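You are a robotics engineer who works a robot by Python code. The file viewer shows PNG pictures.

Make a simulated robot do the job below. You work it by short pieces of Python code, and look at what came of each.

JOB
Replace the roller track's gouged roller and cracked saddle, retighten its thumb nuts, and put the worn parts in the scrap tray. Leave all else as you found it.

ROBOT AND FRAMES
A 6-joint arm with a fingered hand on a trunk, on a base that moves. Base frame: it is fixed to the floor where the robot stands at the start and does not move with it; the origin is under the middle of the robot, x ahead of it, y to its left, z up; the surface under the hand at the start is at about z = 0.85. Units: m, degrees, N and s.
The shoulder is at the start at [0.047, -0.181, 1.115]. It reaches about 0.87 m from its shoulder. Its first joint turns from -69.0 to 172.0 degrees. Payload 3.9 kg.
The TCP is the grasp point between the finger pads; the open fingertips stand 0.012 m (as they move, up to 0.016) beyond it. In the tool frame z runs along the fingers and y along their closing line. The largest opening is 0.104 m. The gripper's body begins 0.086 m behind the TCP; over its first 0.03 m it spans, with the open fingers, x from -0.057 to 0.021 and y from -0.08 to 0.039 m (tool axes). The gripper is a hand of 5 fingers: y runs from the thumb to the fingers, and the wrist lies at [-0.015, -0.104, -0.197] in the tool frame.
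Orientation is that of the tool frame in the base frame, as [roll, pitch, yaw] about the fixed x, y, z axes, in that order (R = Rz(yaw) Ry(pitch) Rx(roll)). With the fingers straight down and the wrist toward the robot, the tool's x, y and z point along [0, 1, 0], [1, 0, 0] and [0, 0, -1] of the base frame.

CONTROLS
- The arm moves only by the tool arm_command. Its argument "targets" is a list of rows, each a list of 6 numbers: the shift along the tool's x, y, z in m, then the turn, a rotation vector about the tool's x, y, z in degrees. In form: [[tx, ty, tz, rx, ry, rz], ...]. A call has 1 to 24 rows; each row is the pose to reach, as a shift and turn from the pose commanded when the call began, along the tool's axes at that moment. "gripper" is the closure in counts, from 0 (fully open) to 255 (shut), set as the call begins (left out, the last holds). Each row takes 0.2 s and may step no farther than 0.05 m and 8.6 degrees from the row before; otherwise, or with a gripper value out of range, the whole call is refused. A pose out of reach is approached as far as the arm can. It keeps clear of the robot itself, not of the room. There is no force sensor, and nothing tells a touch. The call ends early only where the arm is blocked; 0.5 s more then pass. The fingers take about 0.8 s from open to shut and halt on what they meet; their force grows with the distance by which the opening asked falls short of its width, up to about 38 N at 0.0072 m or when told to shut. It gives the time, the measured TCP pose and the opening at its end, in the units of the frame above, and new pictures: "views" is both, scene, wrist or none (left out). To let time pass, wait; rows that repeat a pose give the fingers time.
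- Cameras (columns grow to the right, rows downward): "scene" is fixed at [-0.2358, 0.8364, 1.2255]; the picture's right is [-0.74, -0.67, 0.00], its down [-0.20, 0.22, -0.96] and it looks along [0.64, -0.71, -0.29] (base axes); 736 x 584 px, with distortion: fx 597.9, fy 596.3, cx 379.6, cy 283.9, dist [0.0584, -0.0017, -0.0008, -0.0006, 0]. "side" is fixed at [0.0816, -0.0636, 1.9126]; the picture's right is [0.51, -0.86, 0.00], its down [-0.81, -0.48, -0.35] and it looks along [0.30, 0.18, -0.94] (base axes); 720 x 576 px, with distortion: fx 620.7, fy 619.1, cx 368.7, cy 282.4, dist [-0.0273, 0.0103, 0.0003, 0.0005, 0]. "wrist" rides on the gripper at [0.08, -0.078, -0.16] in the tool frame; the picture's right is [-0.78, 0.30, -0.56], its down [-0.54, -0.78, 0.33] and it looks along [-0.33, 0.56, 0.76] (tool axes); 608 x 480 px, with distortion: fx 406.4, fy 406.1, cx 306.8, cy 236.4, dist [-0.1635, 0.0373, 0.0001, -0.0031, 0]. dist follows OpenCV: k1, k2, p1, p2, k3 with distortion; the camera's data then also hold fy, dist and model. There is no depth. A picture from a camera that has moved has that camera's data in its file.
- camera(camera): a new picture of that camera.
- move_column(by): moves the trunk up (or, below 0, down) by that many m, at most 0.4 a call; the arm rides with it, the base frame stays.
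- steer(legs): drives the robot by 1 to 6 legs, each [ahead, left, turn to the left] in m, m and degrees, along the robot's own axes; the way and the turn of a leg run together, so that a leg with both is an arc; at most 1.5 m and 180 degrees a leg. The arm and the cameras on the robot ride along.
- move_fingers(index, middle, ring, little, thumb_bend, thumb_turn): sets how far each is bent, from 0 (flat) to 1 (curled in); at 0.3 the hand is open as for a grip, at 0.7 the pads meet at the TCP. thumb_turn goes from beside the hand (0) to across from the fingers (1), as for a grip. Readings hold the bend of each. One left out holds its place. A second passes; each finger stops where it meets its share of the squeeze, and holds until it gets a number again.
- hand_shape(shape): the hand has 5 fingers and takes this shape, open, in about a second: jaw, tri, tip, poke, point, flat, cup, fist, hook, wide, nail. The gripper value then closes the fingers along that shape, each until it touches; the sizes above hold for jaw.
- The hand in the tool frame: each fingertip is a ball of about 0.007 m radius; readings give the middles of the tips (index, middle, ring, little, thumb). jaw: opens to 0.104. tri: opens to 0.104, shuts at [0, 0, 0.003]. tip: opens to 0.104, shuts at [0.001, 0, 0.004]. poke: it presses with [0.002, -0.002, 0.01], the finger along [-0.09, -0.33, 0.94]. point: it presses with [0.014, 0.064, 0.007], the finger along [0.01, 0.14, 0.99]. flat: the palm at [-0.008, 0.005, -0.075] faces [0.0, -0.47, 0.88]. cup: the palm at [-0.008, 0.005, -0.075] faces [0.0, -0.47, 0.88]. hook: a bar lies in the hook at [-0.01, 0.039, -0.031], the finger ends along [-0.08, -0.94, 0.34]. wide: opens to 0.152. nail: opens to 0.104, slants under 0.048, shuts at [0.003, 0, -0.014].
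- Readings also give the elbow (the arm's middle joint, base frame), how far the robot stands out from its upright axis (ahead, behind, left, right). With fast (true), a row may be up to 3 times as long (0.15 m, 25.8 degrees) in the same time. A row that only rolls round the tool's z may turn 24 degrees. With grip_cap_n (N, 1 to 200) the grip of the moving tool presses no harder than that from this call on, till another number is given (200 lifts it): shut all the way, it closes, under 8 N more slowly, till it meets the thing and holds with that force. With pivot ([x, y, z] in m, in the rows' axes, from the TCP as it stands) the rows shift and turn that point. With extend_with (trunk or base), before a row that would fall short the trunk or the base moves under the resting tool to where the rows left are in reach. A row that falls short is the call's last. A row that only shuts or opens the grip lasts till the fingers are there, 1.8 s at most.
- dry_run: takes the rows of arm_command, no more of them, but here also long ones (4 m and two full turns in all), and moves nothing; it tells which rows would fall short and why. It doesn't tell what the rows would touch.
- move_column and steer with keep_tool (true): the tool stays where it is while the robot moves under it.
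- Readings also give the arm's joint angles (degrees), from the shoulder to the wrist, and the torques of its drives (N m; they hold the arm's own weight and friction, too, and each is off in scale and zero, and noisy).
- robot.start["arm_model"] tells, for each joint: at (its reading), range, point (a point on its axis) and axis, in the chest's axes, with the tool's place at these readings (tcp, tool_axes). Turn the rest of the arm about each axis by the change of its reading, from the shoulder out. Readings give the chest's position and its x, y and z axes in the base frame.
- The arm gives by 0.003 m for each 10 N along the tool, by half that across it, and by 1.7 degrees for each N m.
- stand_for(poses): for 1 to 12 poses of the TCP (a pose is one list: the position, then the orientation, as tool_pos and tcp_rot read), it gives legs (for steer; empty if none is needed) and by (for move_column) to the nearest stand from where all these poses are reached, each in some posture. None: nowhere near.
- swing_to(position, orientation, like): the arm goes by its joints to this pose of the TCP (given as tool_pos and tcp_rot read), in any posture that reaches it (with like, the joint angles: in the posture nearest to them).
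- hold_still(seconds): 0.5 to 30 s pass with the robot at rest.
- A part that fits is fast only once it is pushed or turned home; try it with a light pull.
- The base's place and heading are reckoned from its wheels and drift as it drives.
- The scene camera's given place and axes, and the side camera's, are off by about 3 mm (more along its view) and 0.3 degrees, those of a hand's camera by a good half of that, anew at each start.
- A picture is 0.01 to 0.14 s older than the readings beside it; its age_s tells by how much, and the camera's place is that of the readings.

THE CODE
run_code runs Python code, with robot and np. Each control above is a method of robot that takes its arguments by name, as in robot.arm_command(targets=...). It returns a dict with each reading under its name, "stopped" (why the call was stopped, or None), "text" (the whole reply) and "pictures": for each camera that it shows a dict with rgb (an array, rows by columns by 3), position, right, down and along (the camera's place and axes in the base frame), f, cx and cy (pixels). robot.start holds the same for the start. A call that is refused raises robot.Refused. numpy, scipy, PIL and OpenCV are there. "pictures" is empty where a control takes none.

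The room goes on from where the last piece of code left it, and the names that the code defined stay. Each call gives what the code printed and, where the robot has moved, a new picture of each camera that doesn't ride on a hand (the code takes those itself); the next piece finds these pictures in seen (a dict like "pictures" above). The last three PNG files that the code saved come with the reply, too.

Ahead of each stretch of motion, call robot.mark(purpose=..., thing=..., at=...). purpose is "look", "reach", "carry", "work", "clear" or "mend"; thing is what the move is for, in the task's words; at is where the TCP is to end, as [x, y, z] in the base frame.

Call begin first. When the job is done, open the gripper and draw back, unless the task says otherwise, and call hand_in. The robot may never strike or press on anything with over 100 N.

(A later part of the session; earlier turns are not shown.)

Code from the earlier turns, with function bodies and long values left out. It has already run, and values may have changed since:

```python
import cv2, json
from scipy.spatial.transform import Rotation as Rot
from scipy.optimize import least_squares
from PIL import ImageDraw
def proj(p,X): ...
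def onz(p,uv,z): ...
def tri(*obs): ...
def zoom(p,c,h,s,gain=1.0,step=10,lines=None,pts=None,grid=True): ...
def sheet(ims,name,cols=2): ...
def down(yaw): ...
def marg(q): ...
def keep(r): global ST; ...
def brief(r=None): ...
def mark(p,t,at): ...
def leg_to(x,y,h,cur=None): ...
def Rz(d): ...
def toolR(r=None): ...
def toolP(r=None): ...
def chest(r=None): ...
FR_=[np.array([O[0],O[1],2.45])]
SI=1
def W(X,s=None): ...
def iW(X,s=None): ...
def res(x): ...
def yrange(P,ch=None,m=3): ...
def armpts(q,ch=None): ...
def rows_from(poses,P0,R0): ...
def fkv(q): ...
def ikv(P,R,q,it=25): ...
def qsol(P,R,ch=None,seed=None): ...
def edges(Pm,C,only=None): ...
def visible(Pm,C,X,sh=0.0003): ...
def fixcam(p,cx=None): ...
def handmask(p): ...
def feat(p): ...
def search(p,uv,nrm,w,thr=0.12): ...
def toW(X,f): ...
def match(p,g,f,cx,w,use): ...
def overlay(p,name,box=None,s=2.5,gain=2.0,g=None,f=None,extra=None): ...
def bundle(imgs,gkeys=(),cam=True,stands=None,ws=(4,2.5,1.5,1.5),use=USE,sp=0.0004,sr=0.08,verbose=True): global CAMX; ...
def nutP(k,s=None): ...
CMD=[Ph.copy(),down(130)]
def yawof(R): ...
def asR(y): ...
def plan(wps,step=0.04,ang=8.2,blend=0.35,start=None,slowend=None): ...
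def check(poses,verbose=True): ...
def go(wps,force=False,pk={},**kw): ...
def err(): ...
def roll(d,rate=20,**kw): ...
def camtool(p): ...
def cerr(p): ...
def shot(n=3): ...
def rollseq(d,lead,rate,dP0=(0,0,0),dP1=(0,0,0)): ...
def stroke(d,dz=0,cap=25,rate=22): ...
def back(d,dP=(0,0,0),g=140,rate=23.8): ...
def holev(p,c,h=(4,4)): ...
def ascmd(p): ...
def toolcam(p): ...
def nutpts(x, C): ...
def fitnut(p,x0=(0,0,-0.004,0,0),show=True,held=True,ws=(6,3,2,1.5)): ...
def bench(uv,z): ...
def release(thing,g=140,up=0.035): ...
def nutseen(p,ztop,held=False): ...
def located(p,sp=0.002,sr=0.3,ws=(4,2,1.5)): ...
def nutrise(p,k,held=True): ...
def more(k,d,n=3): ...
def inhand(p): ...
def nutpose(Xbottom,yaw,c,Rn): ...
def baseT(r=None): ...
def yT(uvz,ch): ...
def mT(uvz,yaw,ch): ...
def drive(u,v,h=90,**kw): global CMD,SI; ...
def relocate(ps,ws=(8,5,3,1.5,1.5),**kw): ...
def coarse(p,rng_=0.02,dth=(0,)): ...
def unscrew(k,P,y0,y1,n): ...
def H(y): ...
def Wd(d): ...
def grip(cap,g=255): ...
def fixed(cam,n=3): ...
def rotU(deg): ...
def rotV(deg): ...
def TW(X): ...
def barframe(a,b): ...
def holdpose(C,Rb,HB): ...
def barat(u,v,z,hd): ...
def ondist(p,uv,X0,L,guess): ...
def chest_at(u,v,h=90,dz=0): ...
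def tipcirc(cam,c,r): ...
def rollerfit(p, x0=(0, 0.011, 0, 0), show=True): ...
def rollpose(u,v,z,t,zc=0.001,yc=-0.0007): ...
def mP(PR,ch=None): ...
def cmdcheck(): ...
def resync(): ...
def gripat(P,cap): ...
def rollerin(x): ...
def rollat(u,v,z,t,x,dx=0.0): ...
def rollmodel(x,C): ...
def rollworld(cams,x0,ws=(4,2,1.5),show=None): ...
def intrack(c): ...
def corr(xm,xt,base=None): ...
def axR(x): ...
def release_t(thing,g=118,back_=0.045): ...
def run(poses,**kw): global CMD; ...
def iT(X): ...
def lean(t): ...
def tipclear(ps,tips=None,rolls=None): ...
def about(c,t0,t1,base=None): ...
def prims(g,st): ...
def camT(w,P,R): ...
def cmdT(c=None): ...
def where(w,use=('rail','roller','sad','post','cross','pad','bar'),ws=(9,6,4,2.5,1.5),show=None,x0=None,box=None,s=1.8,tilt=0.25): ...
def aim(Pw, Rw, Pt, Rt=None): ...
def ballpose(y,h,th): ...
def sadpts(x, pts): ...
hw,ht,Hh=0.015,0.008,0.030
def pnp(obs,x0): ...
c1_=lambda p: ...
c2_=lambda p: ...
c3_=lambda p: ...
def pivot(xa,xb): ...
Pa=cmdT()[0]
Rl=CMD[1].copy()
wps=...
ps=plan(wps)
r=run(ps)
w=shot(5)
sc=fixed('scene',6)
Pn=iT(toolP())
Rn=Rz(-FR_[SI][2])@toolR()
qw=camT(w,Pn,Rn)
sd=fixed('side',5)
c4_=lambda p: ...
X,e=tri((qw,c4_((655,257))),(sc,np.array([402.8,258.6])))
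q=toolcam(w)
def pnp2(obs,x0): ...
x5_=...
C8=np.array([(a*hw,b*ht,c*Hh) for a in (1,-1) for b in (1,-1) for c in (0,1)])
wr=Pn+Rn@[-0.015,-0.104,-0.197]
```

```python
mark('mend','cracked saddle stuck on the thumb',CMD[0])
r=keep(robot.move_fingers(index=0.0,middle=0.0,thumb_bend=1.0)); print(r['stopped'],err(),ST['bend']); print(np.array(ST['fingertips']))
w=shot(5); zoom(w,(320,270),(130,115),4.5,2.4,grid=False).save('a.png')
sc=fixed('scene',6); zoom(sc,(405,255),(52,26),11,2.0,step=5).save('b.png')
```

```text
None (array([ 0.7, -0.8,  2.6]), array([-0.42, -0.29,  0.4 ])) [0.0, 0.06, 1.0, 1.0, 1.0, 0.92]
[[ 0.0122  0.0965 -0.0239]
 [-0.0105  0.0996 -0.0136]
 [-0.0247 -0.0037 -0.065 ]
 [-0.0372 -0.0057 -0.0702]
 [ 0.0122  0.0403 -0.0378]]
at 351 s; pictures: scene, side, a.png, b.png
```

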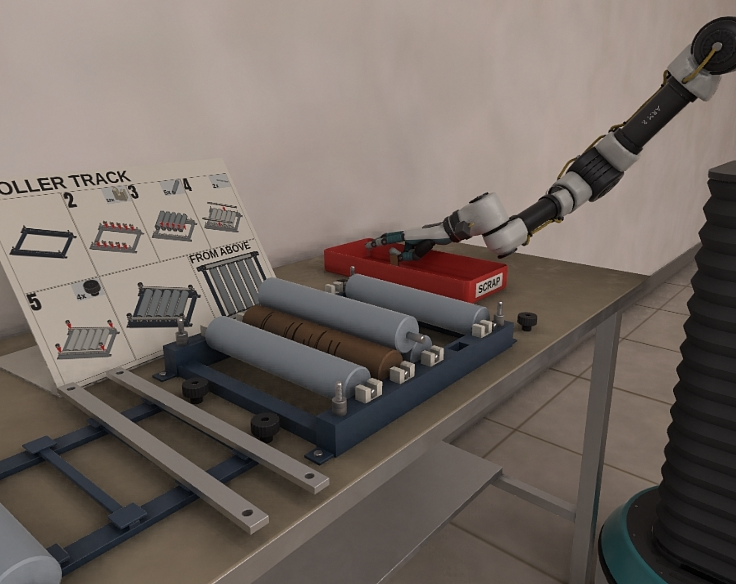

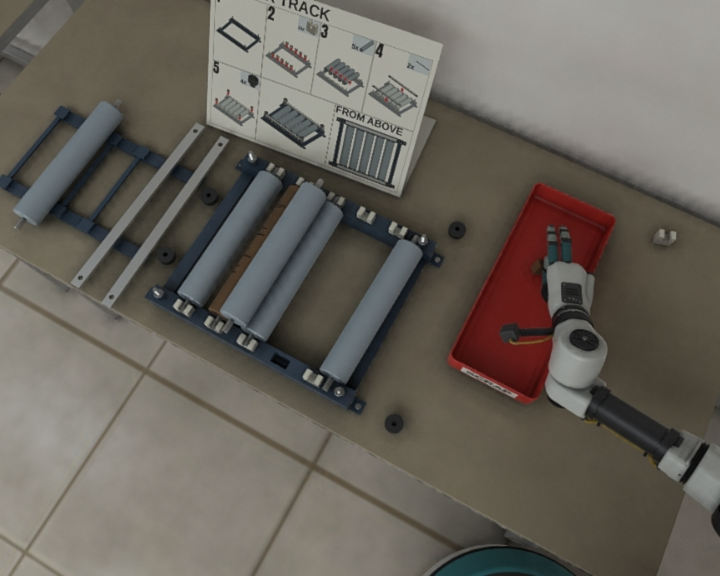

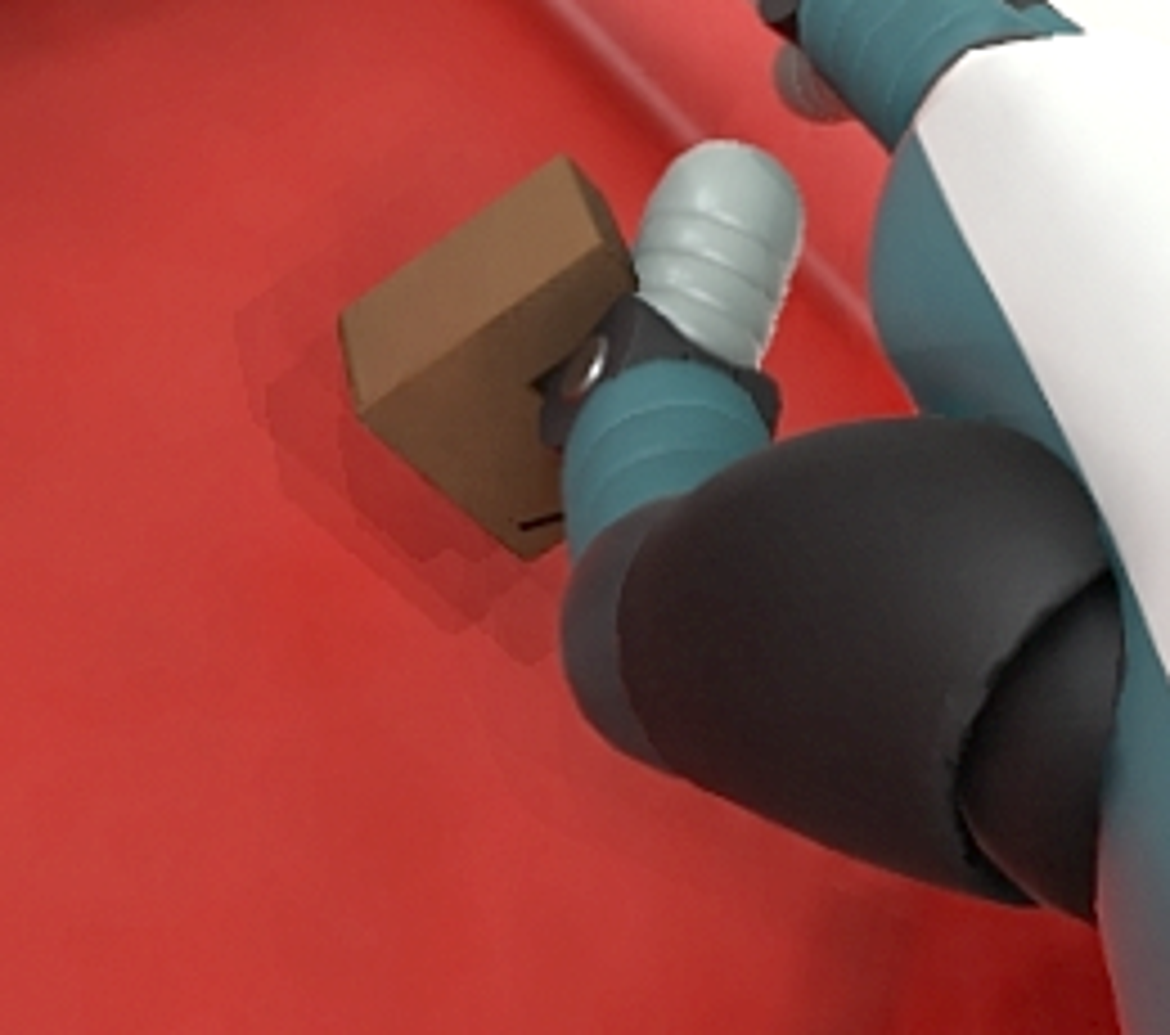

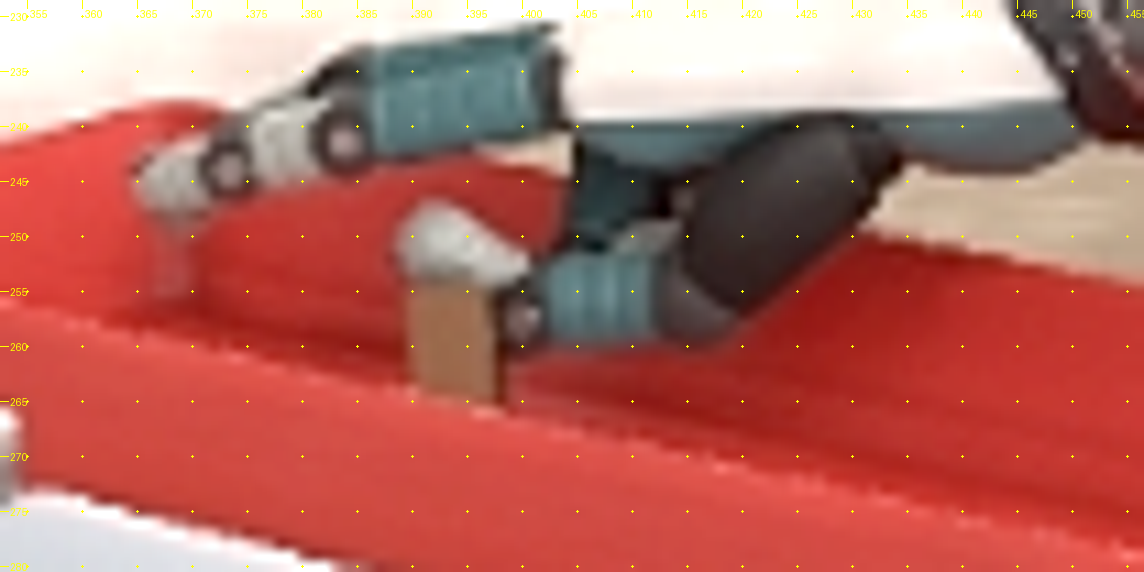

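```python
kt=np.array([0.008,0.016,-0.0337]); K0=cmdT()[0]+cmdT()[1]@kt; print(K0)
def kpose(u,v,z,th,yaw):
    R=down(H(yaw))@Rot.from_euler('x',-th,degrees=True).as_matrix(); return TW([u,v,z])-R@kt,R
ps=[kpose(*a) for a in [(0.210,-0.395,0.040,18,107),(0.212,-0.388,0.039,13,103),(0.216,-0.385,0.034,12,102),(0.222,-0.384,0.030,12,102),(0.229,-0.383,0.026,12,102),(0.234,-0.382,0.022,12,102),(0.238,-0.381,0.019,12,102)]]
mark('mend','cracked saddle stuck on the thumb',ps[-1][0]); m=check(ps)
r=run(ps); print(err(),ST['bend']); print(np.array(ST['fingertips'])[[0,1,4]])
w=shot(5); zoom(w,(320,270),(130,115),4.5,2.4,grid=False).save('a.png')
sc=fixed('scene',6); zoom(sc,(435,245),(85,45),7,2.0,step=10).save('b.png')
```

```text
[ 0.2102 -0.4002  0.0382]
rows 7 min margin 52.8 at 1 max dq 5.0 lowest elbow [-0.058  -0.7472  1.0569]
(array([-1.4, -1.2,  5.9]), array([ 0.07, -0.6 ,  0.6 ])) [0.0, 0.0, 1.0, 1.0, 1.0, 0.92]
[[ 0.0117  0.0955 -0.0238]
 [-0.0112  0.1058 -0.0183]
 [ 0.0117  0.0424 -0.0421]]
at 353 s; pictures: scene, side, a.png, b.png
```

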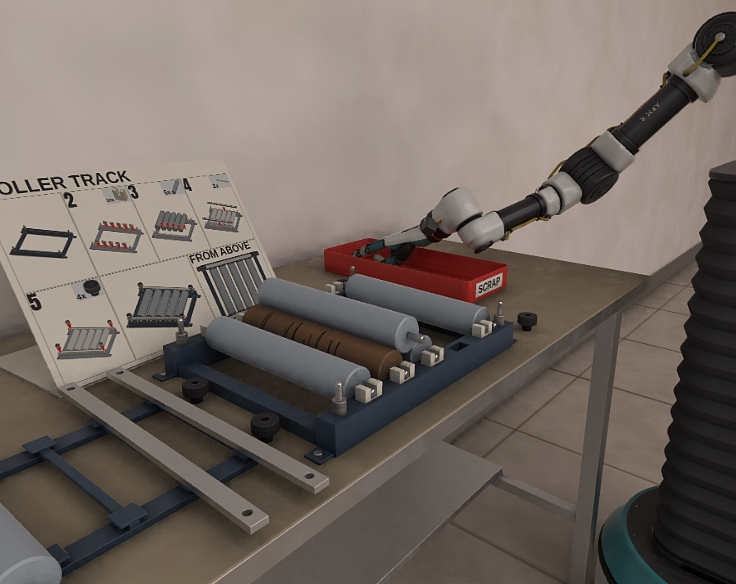

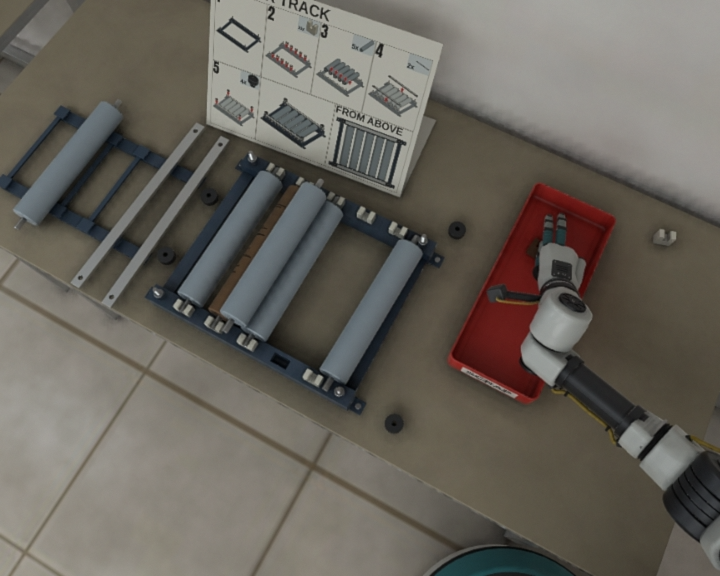

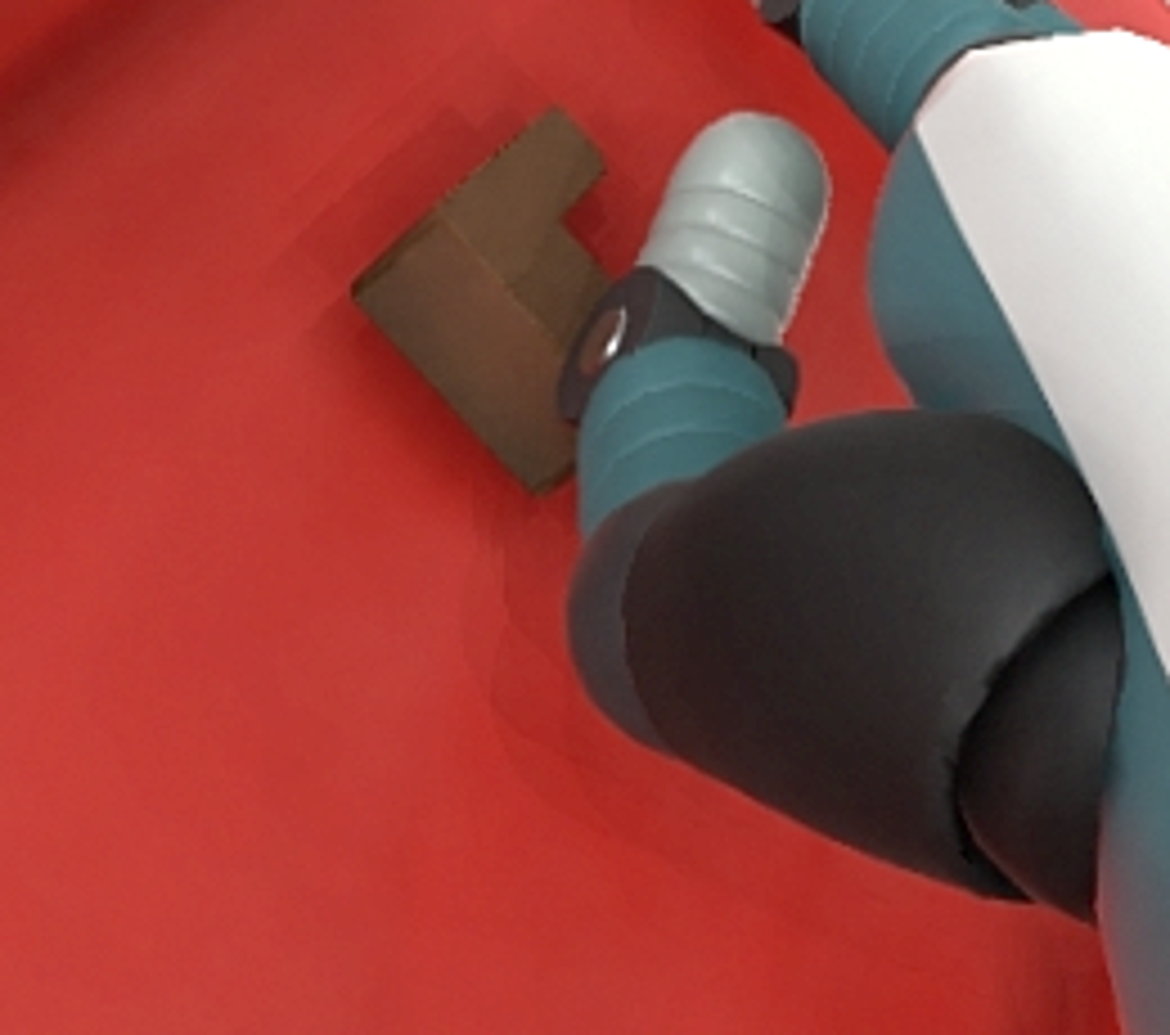

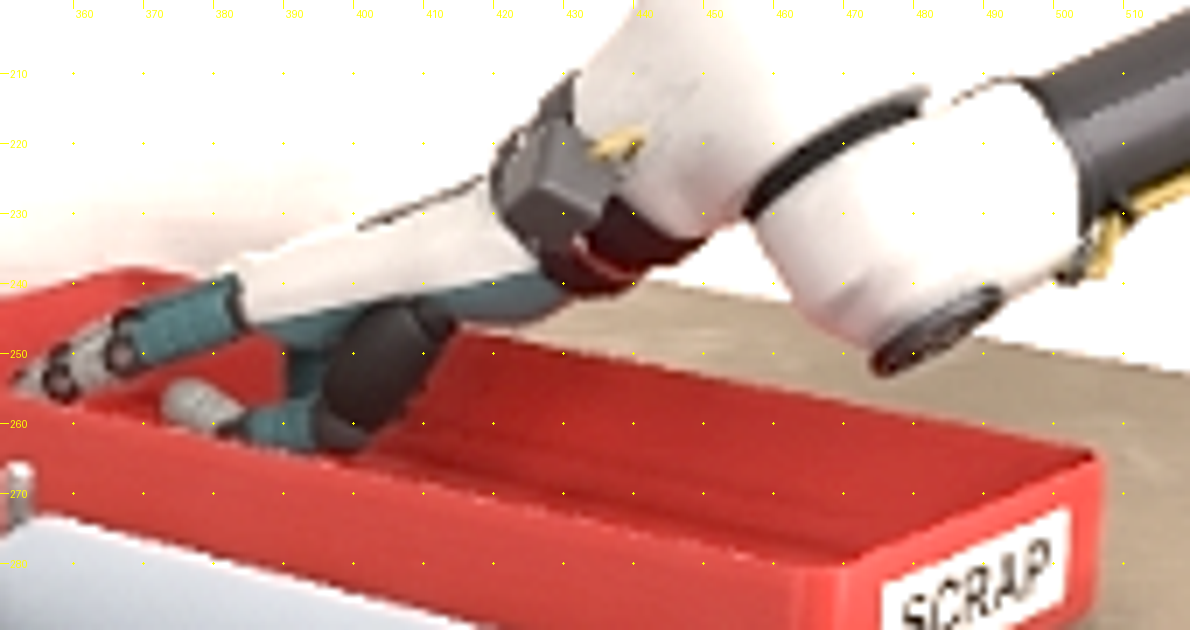

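```python
def leany(yaw,b):  # straight-down at yaw (track), then leaned about the tool's y so the hand comes from its +x side
    return down(H(yaw))@Rot.from_euler('y',-b,degrees=True).as_matrix()
print(leany(198.3,40)[:,2])
for ur,vr,h,dz in [(None,)*4,(-0.46,-0.85,90,0),(-0.46,-0.9,90,0),(-0.46,-0.9,90,-0.09),(-0.46,-0.74,90,0),(-0.46,-0.68,90,0)]:
    ch=None if ur is None else chest_at(ur,vr,h,dz); print(ur,vr,h,dz)
    for yaw in (198.3,188):
      for b in (20,30,40,50,60):
        out=[]
        for X in ([0.389,-0.566,0.023],[0.375,-0.57,0.05]):
            q=qsol(TW(X),leany(yaw,b),ch)[0]; out.append(None if np.isnan(q).any() else (q.round(0).tolist(),int(marg(q))))
        if any(out): print('   ',yaw,b,out)
```

```text
[ 0.5976  0.2367 -0.766 ]
None None None None
    198.3 40 [None, ([-28.0, 77.0, 0.0, 38.0, 167.0, -33.0, -135.0], -2)]
    198.3 50 [([-1.0, 56.0, 0.0, 11.0, -17.0, 43.0, 10.0], 8), ([-36.0, 77.0, 0.0, 40.0, -165.0, -29.0, -163.0], 0)]
    198.3 60 [None, ([-37.0, 74.0, 0.0, 40.0, -145.0, -30.0, 171.0], 0)]
    188 30 [None, ([-26.0, 79.0, 0.0, 42.0, 147.0, -29.0, -104.0], 16)]
    188 40 [([-17.0, 72.0, 0.0, 40.0, 142.0, -22.0, -115.0], 21), ([-40.0, 82.0, 0.0, 46.0, -176.0, -19.0, -135.0], -11)]
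    188 50 [([-23.0, 72.0, 0.0, 41.0, 175.0, -15.0, -149.0], -10), ([-45.0, 80.0, 0.0, 46.0, -140.0, -18.0, 185.0], -12)]
    188 60 [([-23.0, 68.0, 0.0, 37.0, -154.0, -18.0, 171.0], 0), ([-42.0, 74.0, 0.0, 46.0, -117.0, -22.0, 151.0], 20)]
-0.46 -0.85 90 0
    198.3 40 [None, ([-1.0, 70.0, 0.0, 36.0, 126.0, -34.0, -115.0], 33)]
    198.3 50 [None, ([-14.0, 72.0, 0.0, 43.0, 152.0, -21.0, -136.0], 12)]
    198.3 60 [None, ([-16.0, 70.0, 0.0, 40.0, 182.0, -21.0, -171.0], -17)]
    188 30 [None, ([-119.0, 114.0, 0.0, 35.0, 102.0, 45.0, 26.0], -52)]
    188 40 [([16.0, 63.0, 0.0, 24.0, 105.0, -30.0, -108.0], 22), ([-17.0, 72.0, 0.0, 53.0, 106.0, -14.0, -78.0], 49)]
    188 50 [([-5.0, 64.0, 0.0, 45.0, 105.0, -10.0, -97.0], 42), None]
    188 60 [None, ([-19.0, 71.0, 0.0, 44.0, -156.0, -9.0, 173.0], 0)]
-0.46 -0.9 90 0
    198.3 50 [None, ([4.0, 65.0, 0.0, 40.0, 117.0, -23.0, -118.0], 38)]
    198.3 60 [None, ([4.0, 54.0, 0.0, 26.0, -13.0, 24.0, -2.0], 24)]
    188 40 [None, ([7.0, 63.0, 0.0, 43.0, 84.0, -25.0, -77.0], 40)]
    188 50 [None, ([-3.0, 60.0, 0.0, 51.0, 59.0, -10.0, -53.0], 49)]
-0.46 -0.9 90 -0.09
    198.3 30 [None, ([23.0, 73.0, 0.0, 34.0, 99.0, -53.0, -94.0], 31)]
    198.3 40 [([-98.0, 109.0, 0.0, 39.0, 90.0, 44.0, 12.0], -32), ([-18.0, 86.0, 0.0, 49.0, 141.0, -27.0, -104.0], 22)]
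    198.3 50 [([-9.0, 78.0, 0.0, 48.0, 135.0, -19.0, -115.0], 29), ([-38.0, 93.0, 0.0, 46.0, -162.0, -21.0, -149.0], 2)]
    198.3 60 [([-14.0, 78.0, 0.0, 46.0, 171.0, -15.0, -153.0], -6), None]
    188 30 [([39.0, 66.0, 0.0, 22.0, 80.0, -48.0, -90.0], 20), ([-4.0, 80.0, 0.0, 50.0, 107.0, -34.0, -70.0], 48)]
    188 40 [([-5.0, 75.0, 0.0, 53.0, 95.0, -22.0, -68.0], 50), None]
    188 50 [([-18.0, 73.0, 0.0, 59.0, 48.0, -5.0, -23.0], 48), None]
-0.46 -0.74 90 0
    198.3 40 [None, ([-38.0, 78.0, 0.0, 34.0, 183.0, -39.0, -144.0], -18)]
    198.3 50 [None, ([-47.0, 78.0, 0.0, 37.0, -151.0, -36.0, -169.0], 2)]
    198.3 60 [None, ([-46.0, 74.0, 0.0, 38.0, -136.0, -37.0, 169.0], 3)]
    188 30 [None, ([-38.0, 81.0, 0.0, 37.0, 171.0, -34.0, -119.0], -6)]
    188 40 [([-26.0, 73.0, 0.0, 35.0, 165.0, -27.0, -131.0], 0), ([-54.0, 84.0, 0.0, 41.0, -150.0, -28.0, -151.0], 11)]
    188 50 [([-33.0, 73.0, 0.0, 37.0, -165.0, -23.0, -163.0], 0), ([-59.0, 82.0, 0.0, 44.0, -121.0, -28.0, 178.0], -5)]
    188 60 [([-33.0, 69.0, 0.0, 35.0, -142.0, -25.0, 167.0], 4), ([-54.0, 76.0, 0.0, 46.0, -108.0, -30.0, 152.0], 11)]
-0.46 -0.68 90 0
    198.3 40 [None, ([-49.0, 77.0, 0.0, 29.0, -163.0, -47.0, -152.0], 1)]
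    198.3 50 [None, ([-57.0, 76.0, 0.0, 34.0, -140.0, -44.0, 186.0], -13)]
    198.3 60 [None, ([-56.0, 72.0, 0.0, 36.0, -129.0, -45.0, 167.0], 4)]
    188 30 [None, ([-52.0, 81.0, 0.0, 32.0, -168.0, -41.0, -132.0], -3)]
    188 40 [([-38.0, 74.0, 0.0, 30.0, 185.0, -35.0, -144.0], -21), ([-70.0, 84.0, 0.0, 38.0, -130.0, -38.0, -160.0], -4)]
    188 50 [([-45.0, 72.0, 0.0, 34.0, -148.0, -31.0, 189.0], -17), ([-74.0, 82.0, 0.0, 43.0, -108.0, -38.0, 174.0], -7)]
    188 60 [([-44.0, 68.0, 0.0, 34.0, -132.0, -33.0, 165.0], 6), ([-67.0, 76.0, 0.0, 45.0, -101.0, -39.0, 153.0], 0)]
at 353 s; pictures: none, as the robot has not moved
```

```python
Pa,Ra=cmdT()
wps=[(TW(Pa+[0,0,0.03]),CMD[1],0.015),(TW([0.235,-0.40,0.055]),down(H(105))@Rot.from_euler('x',-6,degrees=True).as_matrix(),0.03),(TW([0.24,-0.42,0.085]),H(108.3),0.03)]
ps=plan(wps); m=check(ps)
ps2=plan([(TW([0.33,-0.50,0.078]),H(108.3)),(TW([0.385,-0.566,0.066]),H(108.3)),(TW([0.392,-0.5755,0.055]),H(108.3))],start=ps[-1]); print('on to spare',check(ps+ps2))
mark('clear','cracked saddle',ps[-1][0])
r=run(ps); print(err())
mark('reach','spare saddle',TW([0.392,-0.5755,0.026]))
r=keep(robot.hand_shape(shape='tip')); print(ST['bend'],ST['grip_width']); print(np.array(ST['fingertips']))
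w=shot(3); zoom(w,(304,240),(304,240),1.8,1.6,grid=False).save('a.png')
```

```text
rows 7 min margin 47.3 at 5 max dq 11.0 lowest elbow [-0.0677 -0.6928  1.0639]
rows 14 min margin 39.5 at 11 max dq 11.0 lowest elbow [-0.0677 -0.6928  1.0639]
on to spare 39.539565498808514
(array([1.6, 1.9, 0.4]), array([-0.52, -0.31,  0.2 ]))
[0.29, 0.9, 0.98, 0.99, 0.32, 0.98] 0.0943
[[-0.0002  0.0605  0.0023]
 [-0.009  -0.0028 -0.042 ]
 [-0.0257 -0.0071 -0.059 ]
 [-0.0368 -0.0068 -0.0651]
 [ 0.0007 -0.0526  0.0039]]
at 356 s; pictures: scene, side, a.png
```

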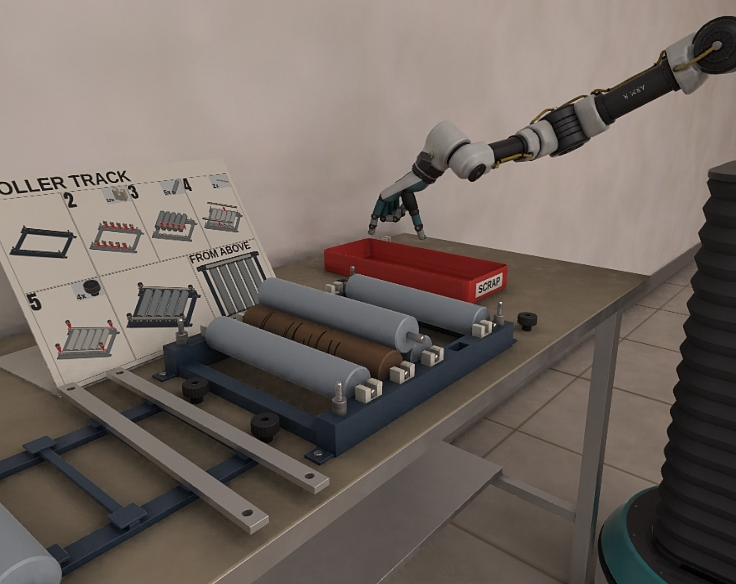

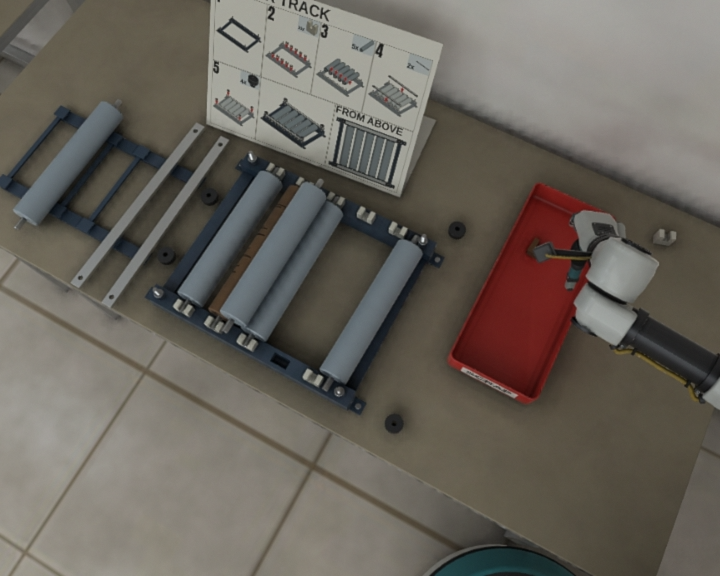

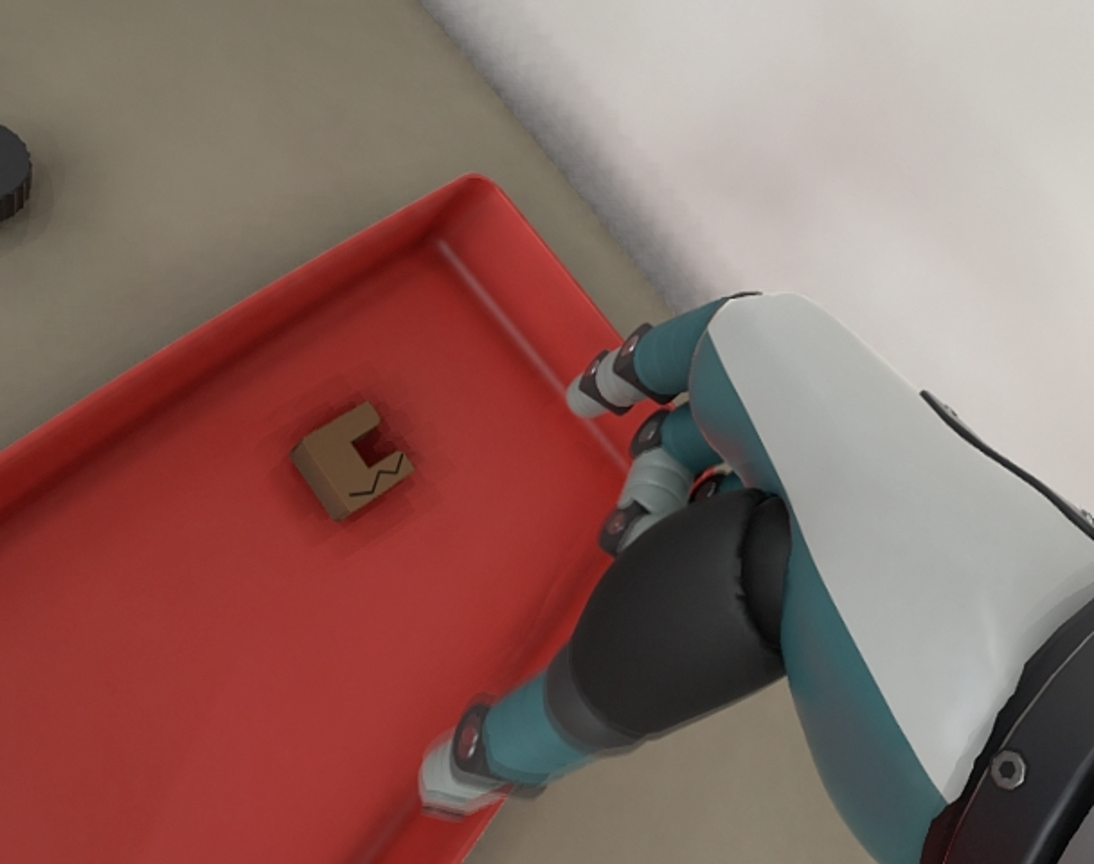

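```python
mark('reach','spare saddle',TW([0.392,-0.5755,0.026]))
r=go([(TW([0.33,-0.50,0.080]),H(108.3)),(TW([0.385,-0.566,0.068]),H(108.3)),(TW([0.392,-0.5755,0.053]),H(108.3),0.02)],gripper=160); brief(); print(err()); print(np.array(ST['fingertips']))
w=shot(6); zoom(w,(290,320),(90,80),6,1.5,step=10).save('a.png')
sc=fixed('scene',8); sd=fixed('side',5); Pc,Rc=cmdT(); tips=Pc+np.array(ST['fingertips'])@Rc.T
sheet([zoom(sc,(388,226),(28,24),15,1.6,step=5,pts=list(tips[[0,4]])),zoom(sd,(664,236),(40,34),10,1.6,step=5,pts=list(tips[[0,4]]))],'b.png')
```

```text
rows 8 min margin 33.1 at 4 max dq 10.0 lowest elbow [ 0.0267 -0.7602  1.1609]
t 358.5 stop None pos [0.7719, -0.2879, 0.9051] rot [179.9, 0.5, 112.3] w 0.0386 
  q [-19.8, 72.8, 0.0, 51.9, 56.9, -34.9, 51.9] tq [3.05, 13.08, -0.58, -0.15, -0.81, 0.43, 0.24] base [-0.0632, -0.5512, 93.1] chest [-0.0557, -0.5777, 1.3136]
(array([5. , 2. , 2.1]), array([-0.43, -0.28,  0.7 ]))
[[ 0.0003  0.0265  0.0044]
 [-0.0096 -0.0043 -0.0474]
 [-0.0252 -0.0071 -0.0549]
 [-0.036  -0.0077 -0.0621]
 [-0.0011 -0.028   0.0034]]
at 358 s; pictures: scene, side, a.png, b.png
```

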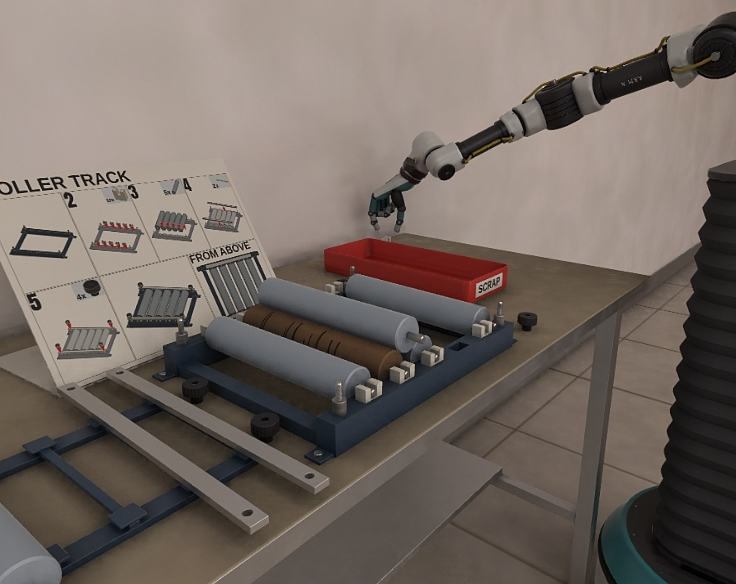

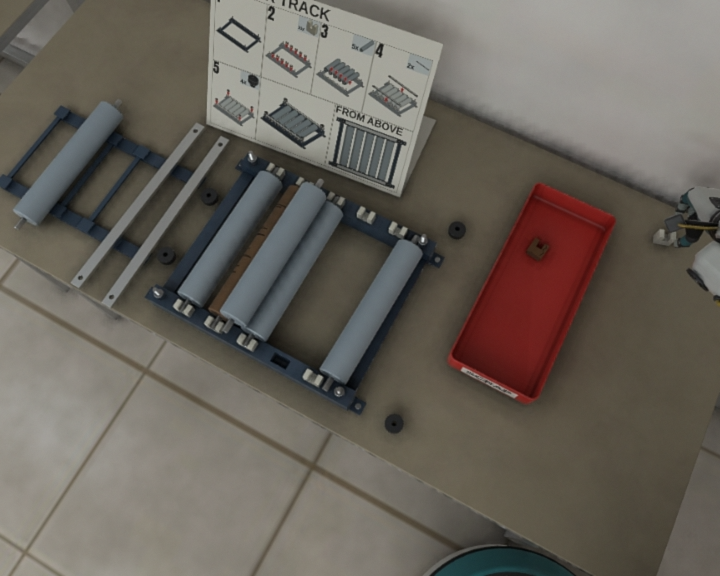

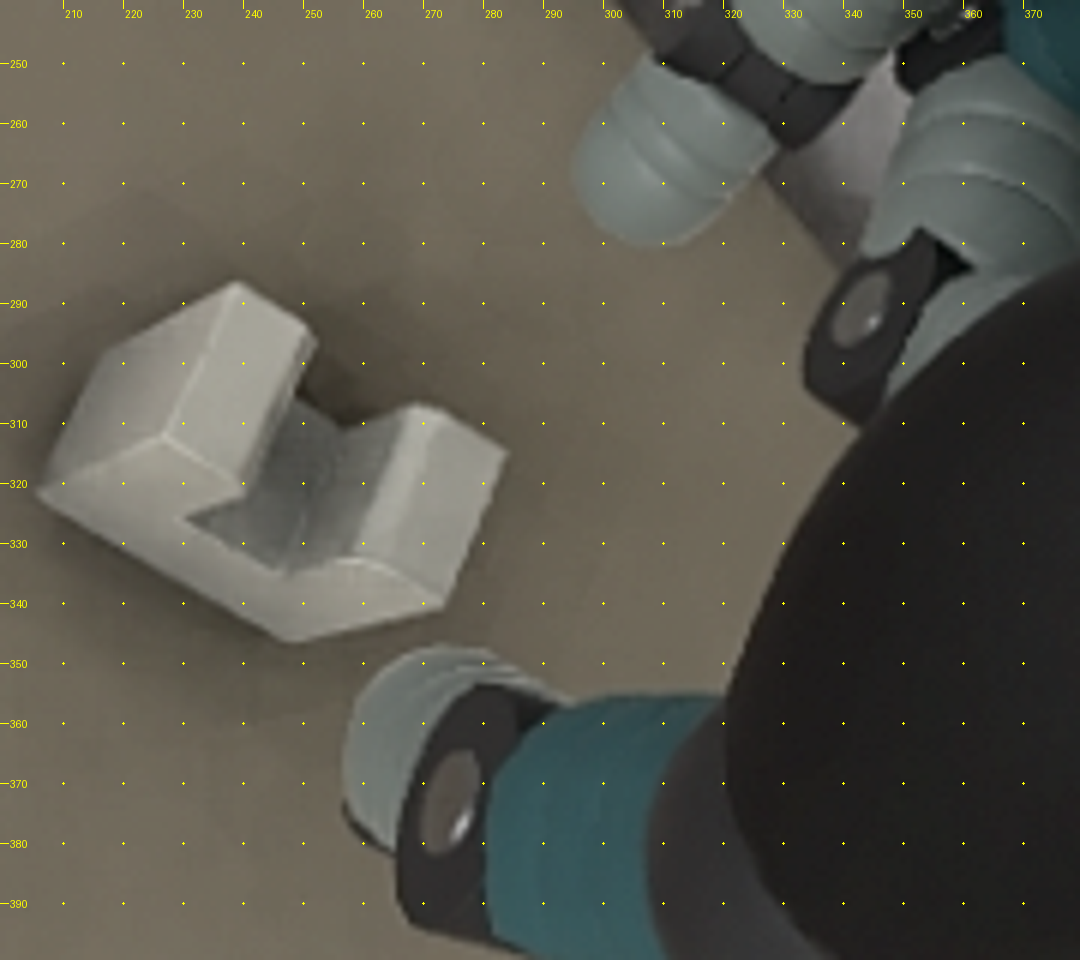

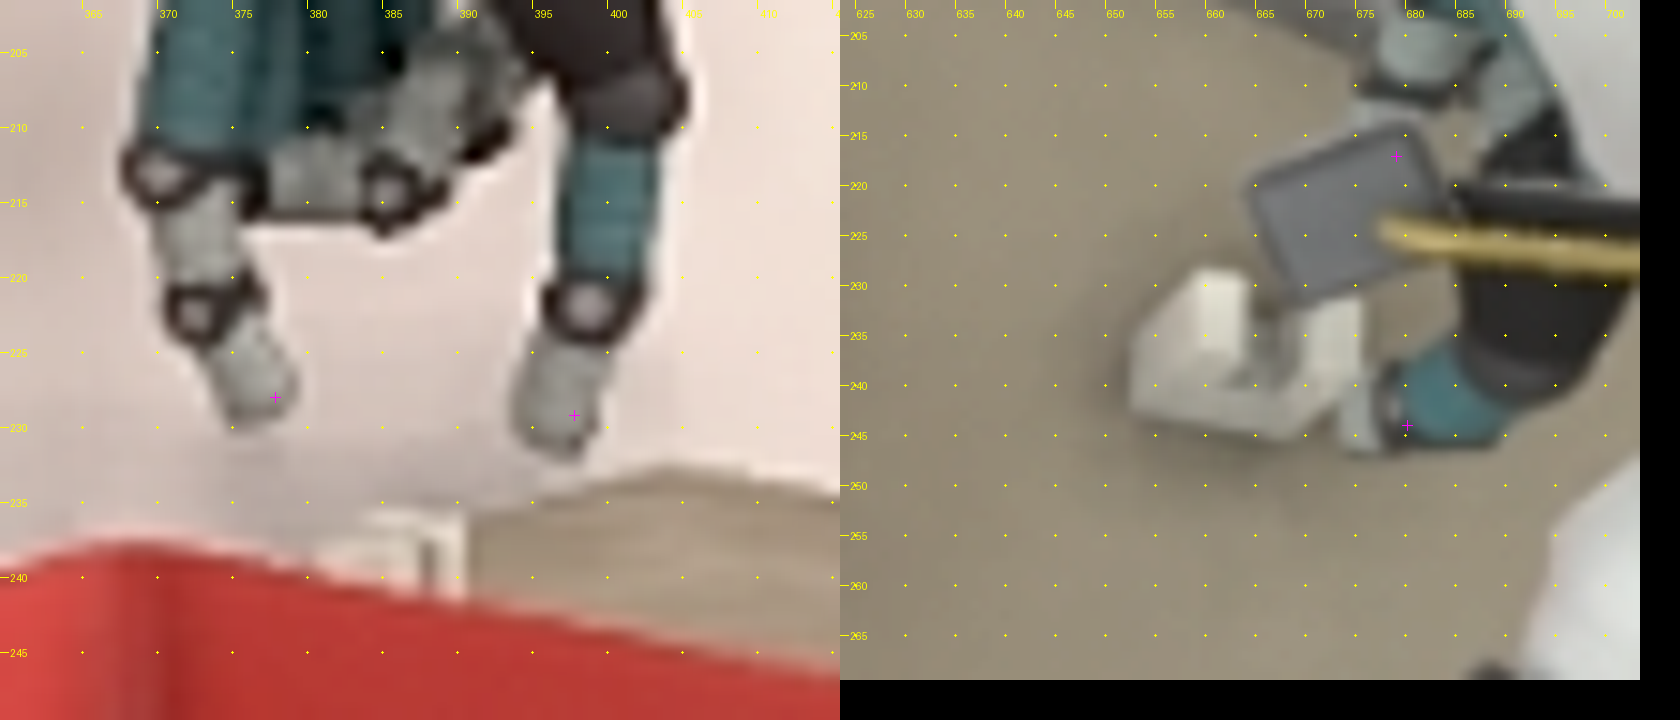

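```python
SD=dict(hw=0.015,ht=0.008,H=0.030,sw=0.005,sd=0.015,ch=0.001,cb=0.0008)
def sadedges(D):
    hw,ht,H_,sw,sd,ch,cb=[D[k] for k in('hw','ht','H','sw','sd','ch','cb')]; S=[]
    for s in (-1,1):
        for t in (-1,1):
            S+=[((s*hw,t*ht,cb),(s*hw,t*ht,H_)),((s*hw,t*ht,H_),(s*(sw+ch),t*ht,H_)),((s*sw,t*ht,H_-ch),(s*sw,t*ht,H_-sd))]
        S+=[((s*hw,-ht,H_),(s*hw,ht,H_)),((s*hw,-ht,cb),(s*hw,ht,cb)),((-hw,s*ht,cb),(hw,s*ht,cb)),((-sw,s*ht,H_-sd),(sw,s*ht,H_-sd)),((s*sw,-ht,H_-ch),(s*sw,ht,H_-ch))]
    X=[];T=[]
    for a,b in S:
        a=np.array(a);b=np.array(b); n=10; t=np.linspace(0.15,0.85,n)[:,None]; X.append(a+(b-a)*t); T.append(np.tile((b-a)/np.linalg.norm(b-a),(n,1)))
    B=[('box',np.array([0,0,(H_-sd+cb)/2]),np.array([hw,ht,(H_-sd-cb)/2]),'s')]+[('box',np.array([s*(hw+sw)/2,0,(H_-ch+cb)/2]),np.array([(hw-sw)/2,ht,(H_-ch-cb)/2]),'s') for s in(-1,1)]+[('box',np.array([s*(hw+sw+ch)/2,0,(H_+cb)/2]),np.array([(hw-sw-ch)/2,ht,(H_-cb)/2]),'s') for s in(-1,1)]
    return np.vstack(X),np.vstack(T),B,S
def fingermask(w):
    m=np.zeros((480,608),np.uint8); q=toolcam(w); tips=np.array(w['st']['fingertips'])
    a=proj(q,tips[4]); cv2.line(m,tuple(int(x) for x in a),(350,370),1,40); k=proj(q,tips[4]+[0,-0.010,-0.016]); cv2.circle(m,tuple(int(x) for x in k),26,1,-1)
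    cv2.fillPoly(m,[np.array([(608,200),(440,200),(380,262),(330,290),(308,340),(300,400),(370,420),(608,480)])],1); return m
def sadfit(cams,P0,R0,free=(),prior=(0.01,0.01,0.01,5,5,10),ws=(5,3,2,1.2),show=None,occl=(),sc_=8,thr=0.08):
    x=np.r_[np.zeros(6),[SD[k] for k in free]]; pose=lambda x:(P0+x[:3],Rot.from_rotvec(x[3:6]).as_matrix()@R0); dims=lambda x:{**SD,**dict(zip(free,x[6:]))}
    pr=np.r_[prior[:3],np.radians(prior[3:])]
    for w_ in ws:
        P,R=pose(x); X,T,B,_=sadedges(dims(x)); M=[]
        for c in cams:
            Xw=P+X@R.T; uv=proj(c,Xw); k=visible(B,(c['position']-P)@R,X,0.00015)
            if len(occl): k&=visible(occl,c['position'],Xw,0)
            if 'fmask' in c: k&=c['fmask'][uv[:,1].astype(int),uv[:,0].astype(int)]==0
            idx=np.where(k)[0]; t=proj(c,Xw[idx]+1e-4*T[idx]@R.T)-uv[idx]; t/=np.linalg.norm(t,axis=1,keepdims=True); nr=np.stack([-t[:,1],t[:,0]],1)
            off,ok=search(c,uv[idx],nr,w_ if 'fmask' in c else max(1,w_/2),thr); M.append((idx[ok],(uv[idx]+off[:,None]*nr)[ok],nr[ok]))
        def f(x,raw=False):
            P,R=pose(x); X=sadedges(dims(x))[0] if free else X0
            e=np.concatenate([((proj(c,P+X[i]@R.T)-m)*n).sum(1) for c,(i,m,n) in zip(cams,M)])
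            if raw: return e
            return np.r_[np.sign(e)*np.sqrt(np.log1p((e/max(0.3,w_/5))**2)+1e-12)*0.6,x[:6]/pr,(x[6:]-[SD[k] for k in free])/0.002]
        X0=X; s=least_squares(f,x,x_scale=[1e-3]*3+[.02]*3+[1e-3]*len(free)); x=s.x
    P,R=pose(x); D=dims(x); cov=np.sqrt(np.diag(np.linalg.pinv(s.jac.T@s.jac)))
    print('saddle bottom centre mm',(P*1e3).round(2),'+-',(cov[:3]*1e3).round(2),'turn from start',np.degrees(x[3:6]).round(2),'+-',np.degrees(cov[3:6]).round(2),'n',[len(m[0]) for m in M],'med',np.median(np.abs(f(x,True))).round(2),{k:round(D[k]*1e3,2) for k in free})
    if show:
        ims=[]
        for c in cams:
            X,T,B,S=sadedges(D); uv=proj(c,P+X@R.T); ctr=(uv.min(0)+uv.max(0))/2; h=int((uv.max(0)-uv.min(0)).max()/2*1.5)+3; s_=440/h
            im=zoom(c,ctr,h,s_,1.5,grid=False); d=ImageDraw.Draw(im); x0,y0=int(ctr[0]-h),int(ctr[1]-h)
            for a,b in uv[visible(B,(c['position']-P)@R,X,0.00015)]:
                a,b=(a-x0+.5)*s_,(b-y0+.5)*s_; d.ellipse([a-1.5,b-1.5,a+1.5,b+1.5],fill=(0,255,0))
            ims.append(im)
        sheet(ims,show,cols=len(ims))
    return P,R,D
Pn=iT(toolP()); Rn=Rz(-FR_[SI][2])@toolR(); qw=camT(w,Pn,Rn); qw['fmask']=fingermask(w)
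cs=[onz(qw,np.array(p)/6+[200,240]-0.5,0.030) for p in [(237,283),(163,435),(508,452),(443,605)]]; cs=np.array(cs); print(cs*1e3)
c=cs.mean(0); c[2]=0; a=(cs[0]+cs[1]-cs[2]-cs[3]); yw=np.degrees(np.arctan2(a[1],a[0])); print(c,yw,np.linalg.norm(a)/2,np.linalg.norm(cs[0]-cs[1]))
Psp,Rsp,D=sadfit([qw],c,Rz(yw),free=('ht','H','sw','sd','ch','cb'),prior=(0.01,0.01,0.0015,0.2,0.2,10),show='a.png')
```

```text
[[ 395.616  -549.5151   30.    ]
 [ 381.0701 -554.0776   30.    ]
 [ 404.7404 -577.7574   30.    ]
 [ 389.7299 -582.1319   30.    ]]
[ 0.3928 -0.5659  0.    ] 107.53138601693034 0.029519467530604804 0.015244677377109984
saddle bottom centre mm [ 393.36 -566.2    -0.73] +- [0.37 0.17 1.11] turn from start [-0.25  0.13 -0.12] +- [0.16 0.19 0.21] n [174] med 0.13 {'ht': np.float64(7.69), 'H': np.float64(29.82), 'sw': np.float64(5.4), 'sd': np.float64(14.7), 'ch': np.float64(1.69), 'cb': np.float64(-0.32)}
at 358 s; pictures: a.png
```

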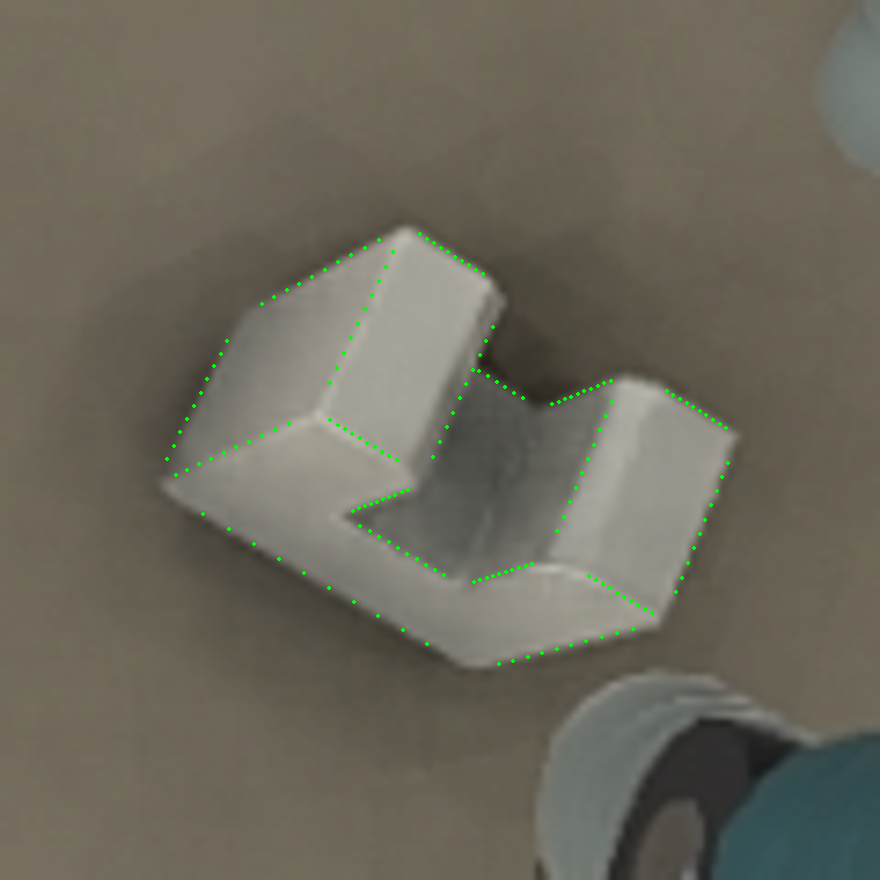

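```python
SD.update(ht=0.0077,H=0.0298,sw=0.0054,sd=0.0147,ch=0.0016,cb=0.0)
ysp=np.degrees(np.arctan2(Rsp[1,0],Rsp[0,0])); Tg=Psp+Rsp@[-0.0102,0,0.0272]
Pg,Rg=aim(Pn,Rn,Tg,down(ysp)); mark('reach','spare saddle',Pg)
ps=[(Pg+[0,0,0.015],Rg),(Pg+[0,0,0.005],Rg),(Pg,Rg)]; check(ps); r=run(ps,gripper=175); print(err()); print(np.array(ST['fingertips'])[[0,4]])
w=shot(6); Pn=iT(toolP()); Rn=Rz(-FR_[SI][2])@toolR(); qw=camT(w,Pn,Rn); qw['fmask']=fingermask(w)
Psp,Rsp,D=sadfit([qw],Psp,Rsp,prior=(0.01,0.01,0.0012,0.2,0.2,10),show='a.png')
print('tips in saddle frame',((Pn+np.array(ST['fingertips'])[[0,4]]@Rn.T-Psp)@Rsp*1e3).round(1),'tcp',((Pn-Psp)@Rsp*1e3).round(1))
```

```text
rows 3 min margin 40.6 at 2 max dq 7.0 lowest elbow [ 0.0306 -0.7624  1.1687]
(array([4.4, 2. , 2.8]), array([-0.59, -0.12,  0.48]))
[[-0.0002  0.0237  0.0036]
 [ 0.0003 -0.025   0.0025]]
saddle bottom centre mm [ 394.08 -566.26   -0.97] +- [0.21 0.12 0.36] turn from start [-0.24  0.11  0.95] +- [0.15 0.16 0.19] n [169] med 0.16 {}
tips in saddle frame [[-10.5 -22.2  24.6]
 [ -9.   26.4  25.5]] tcp [-9.8  1.5 28.1]
at 360 s; pictures: scene, side, a.png
```

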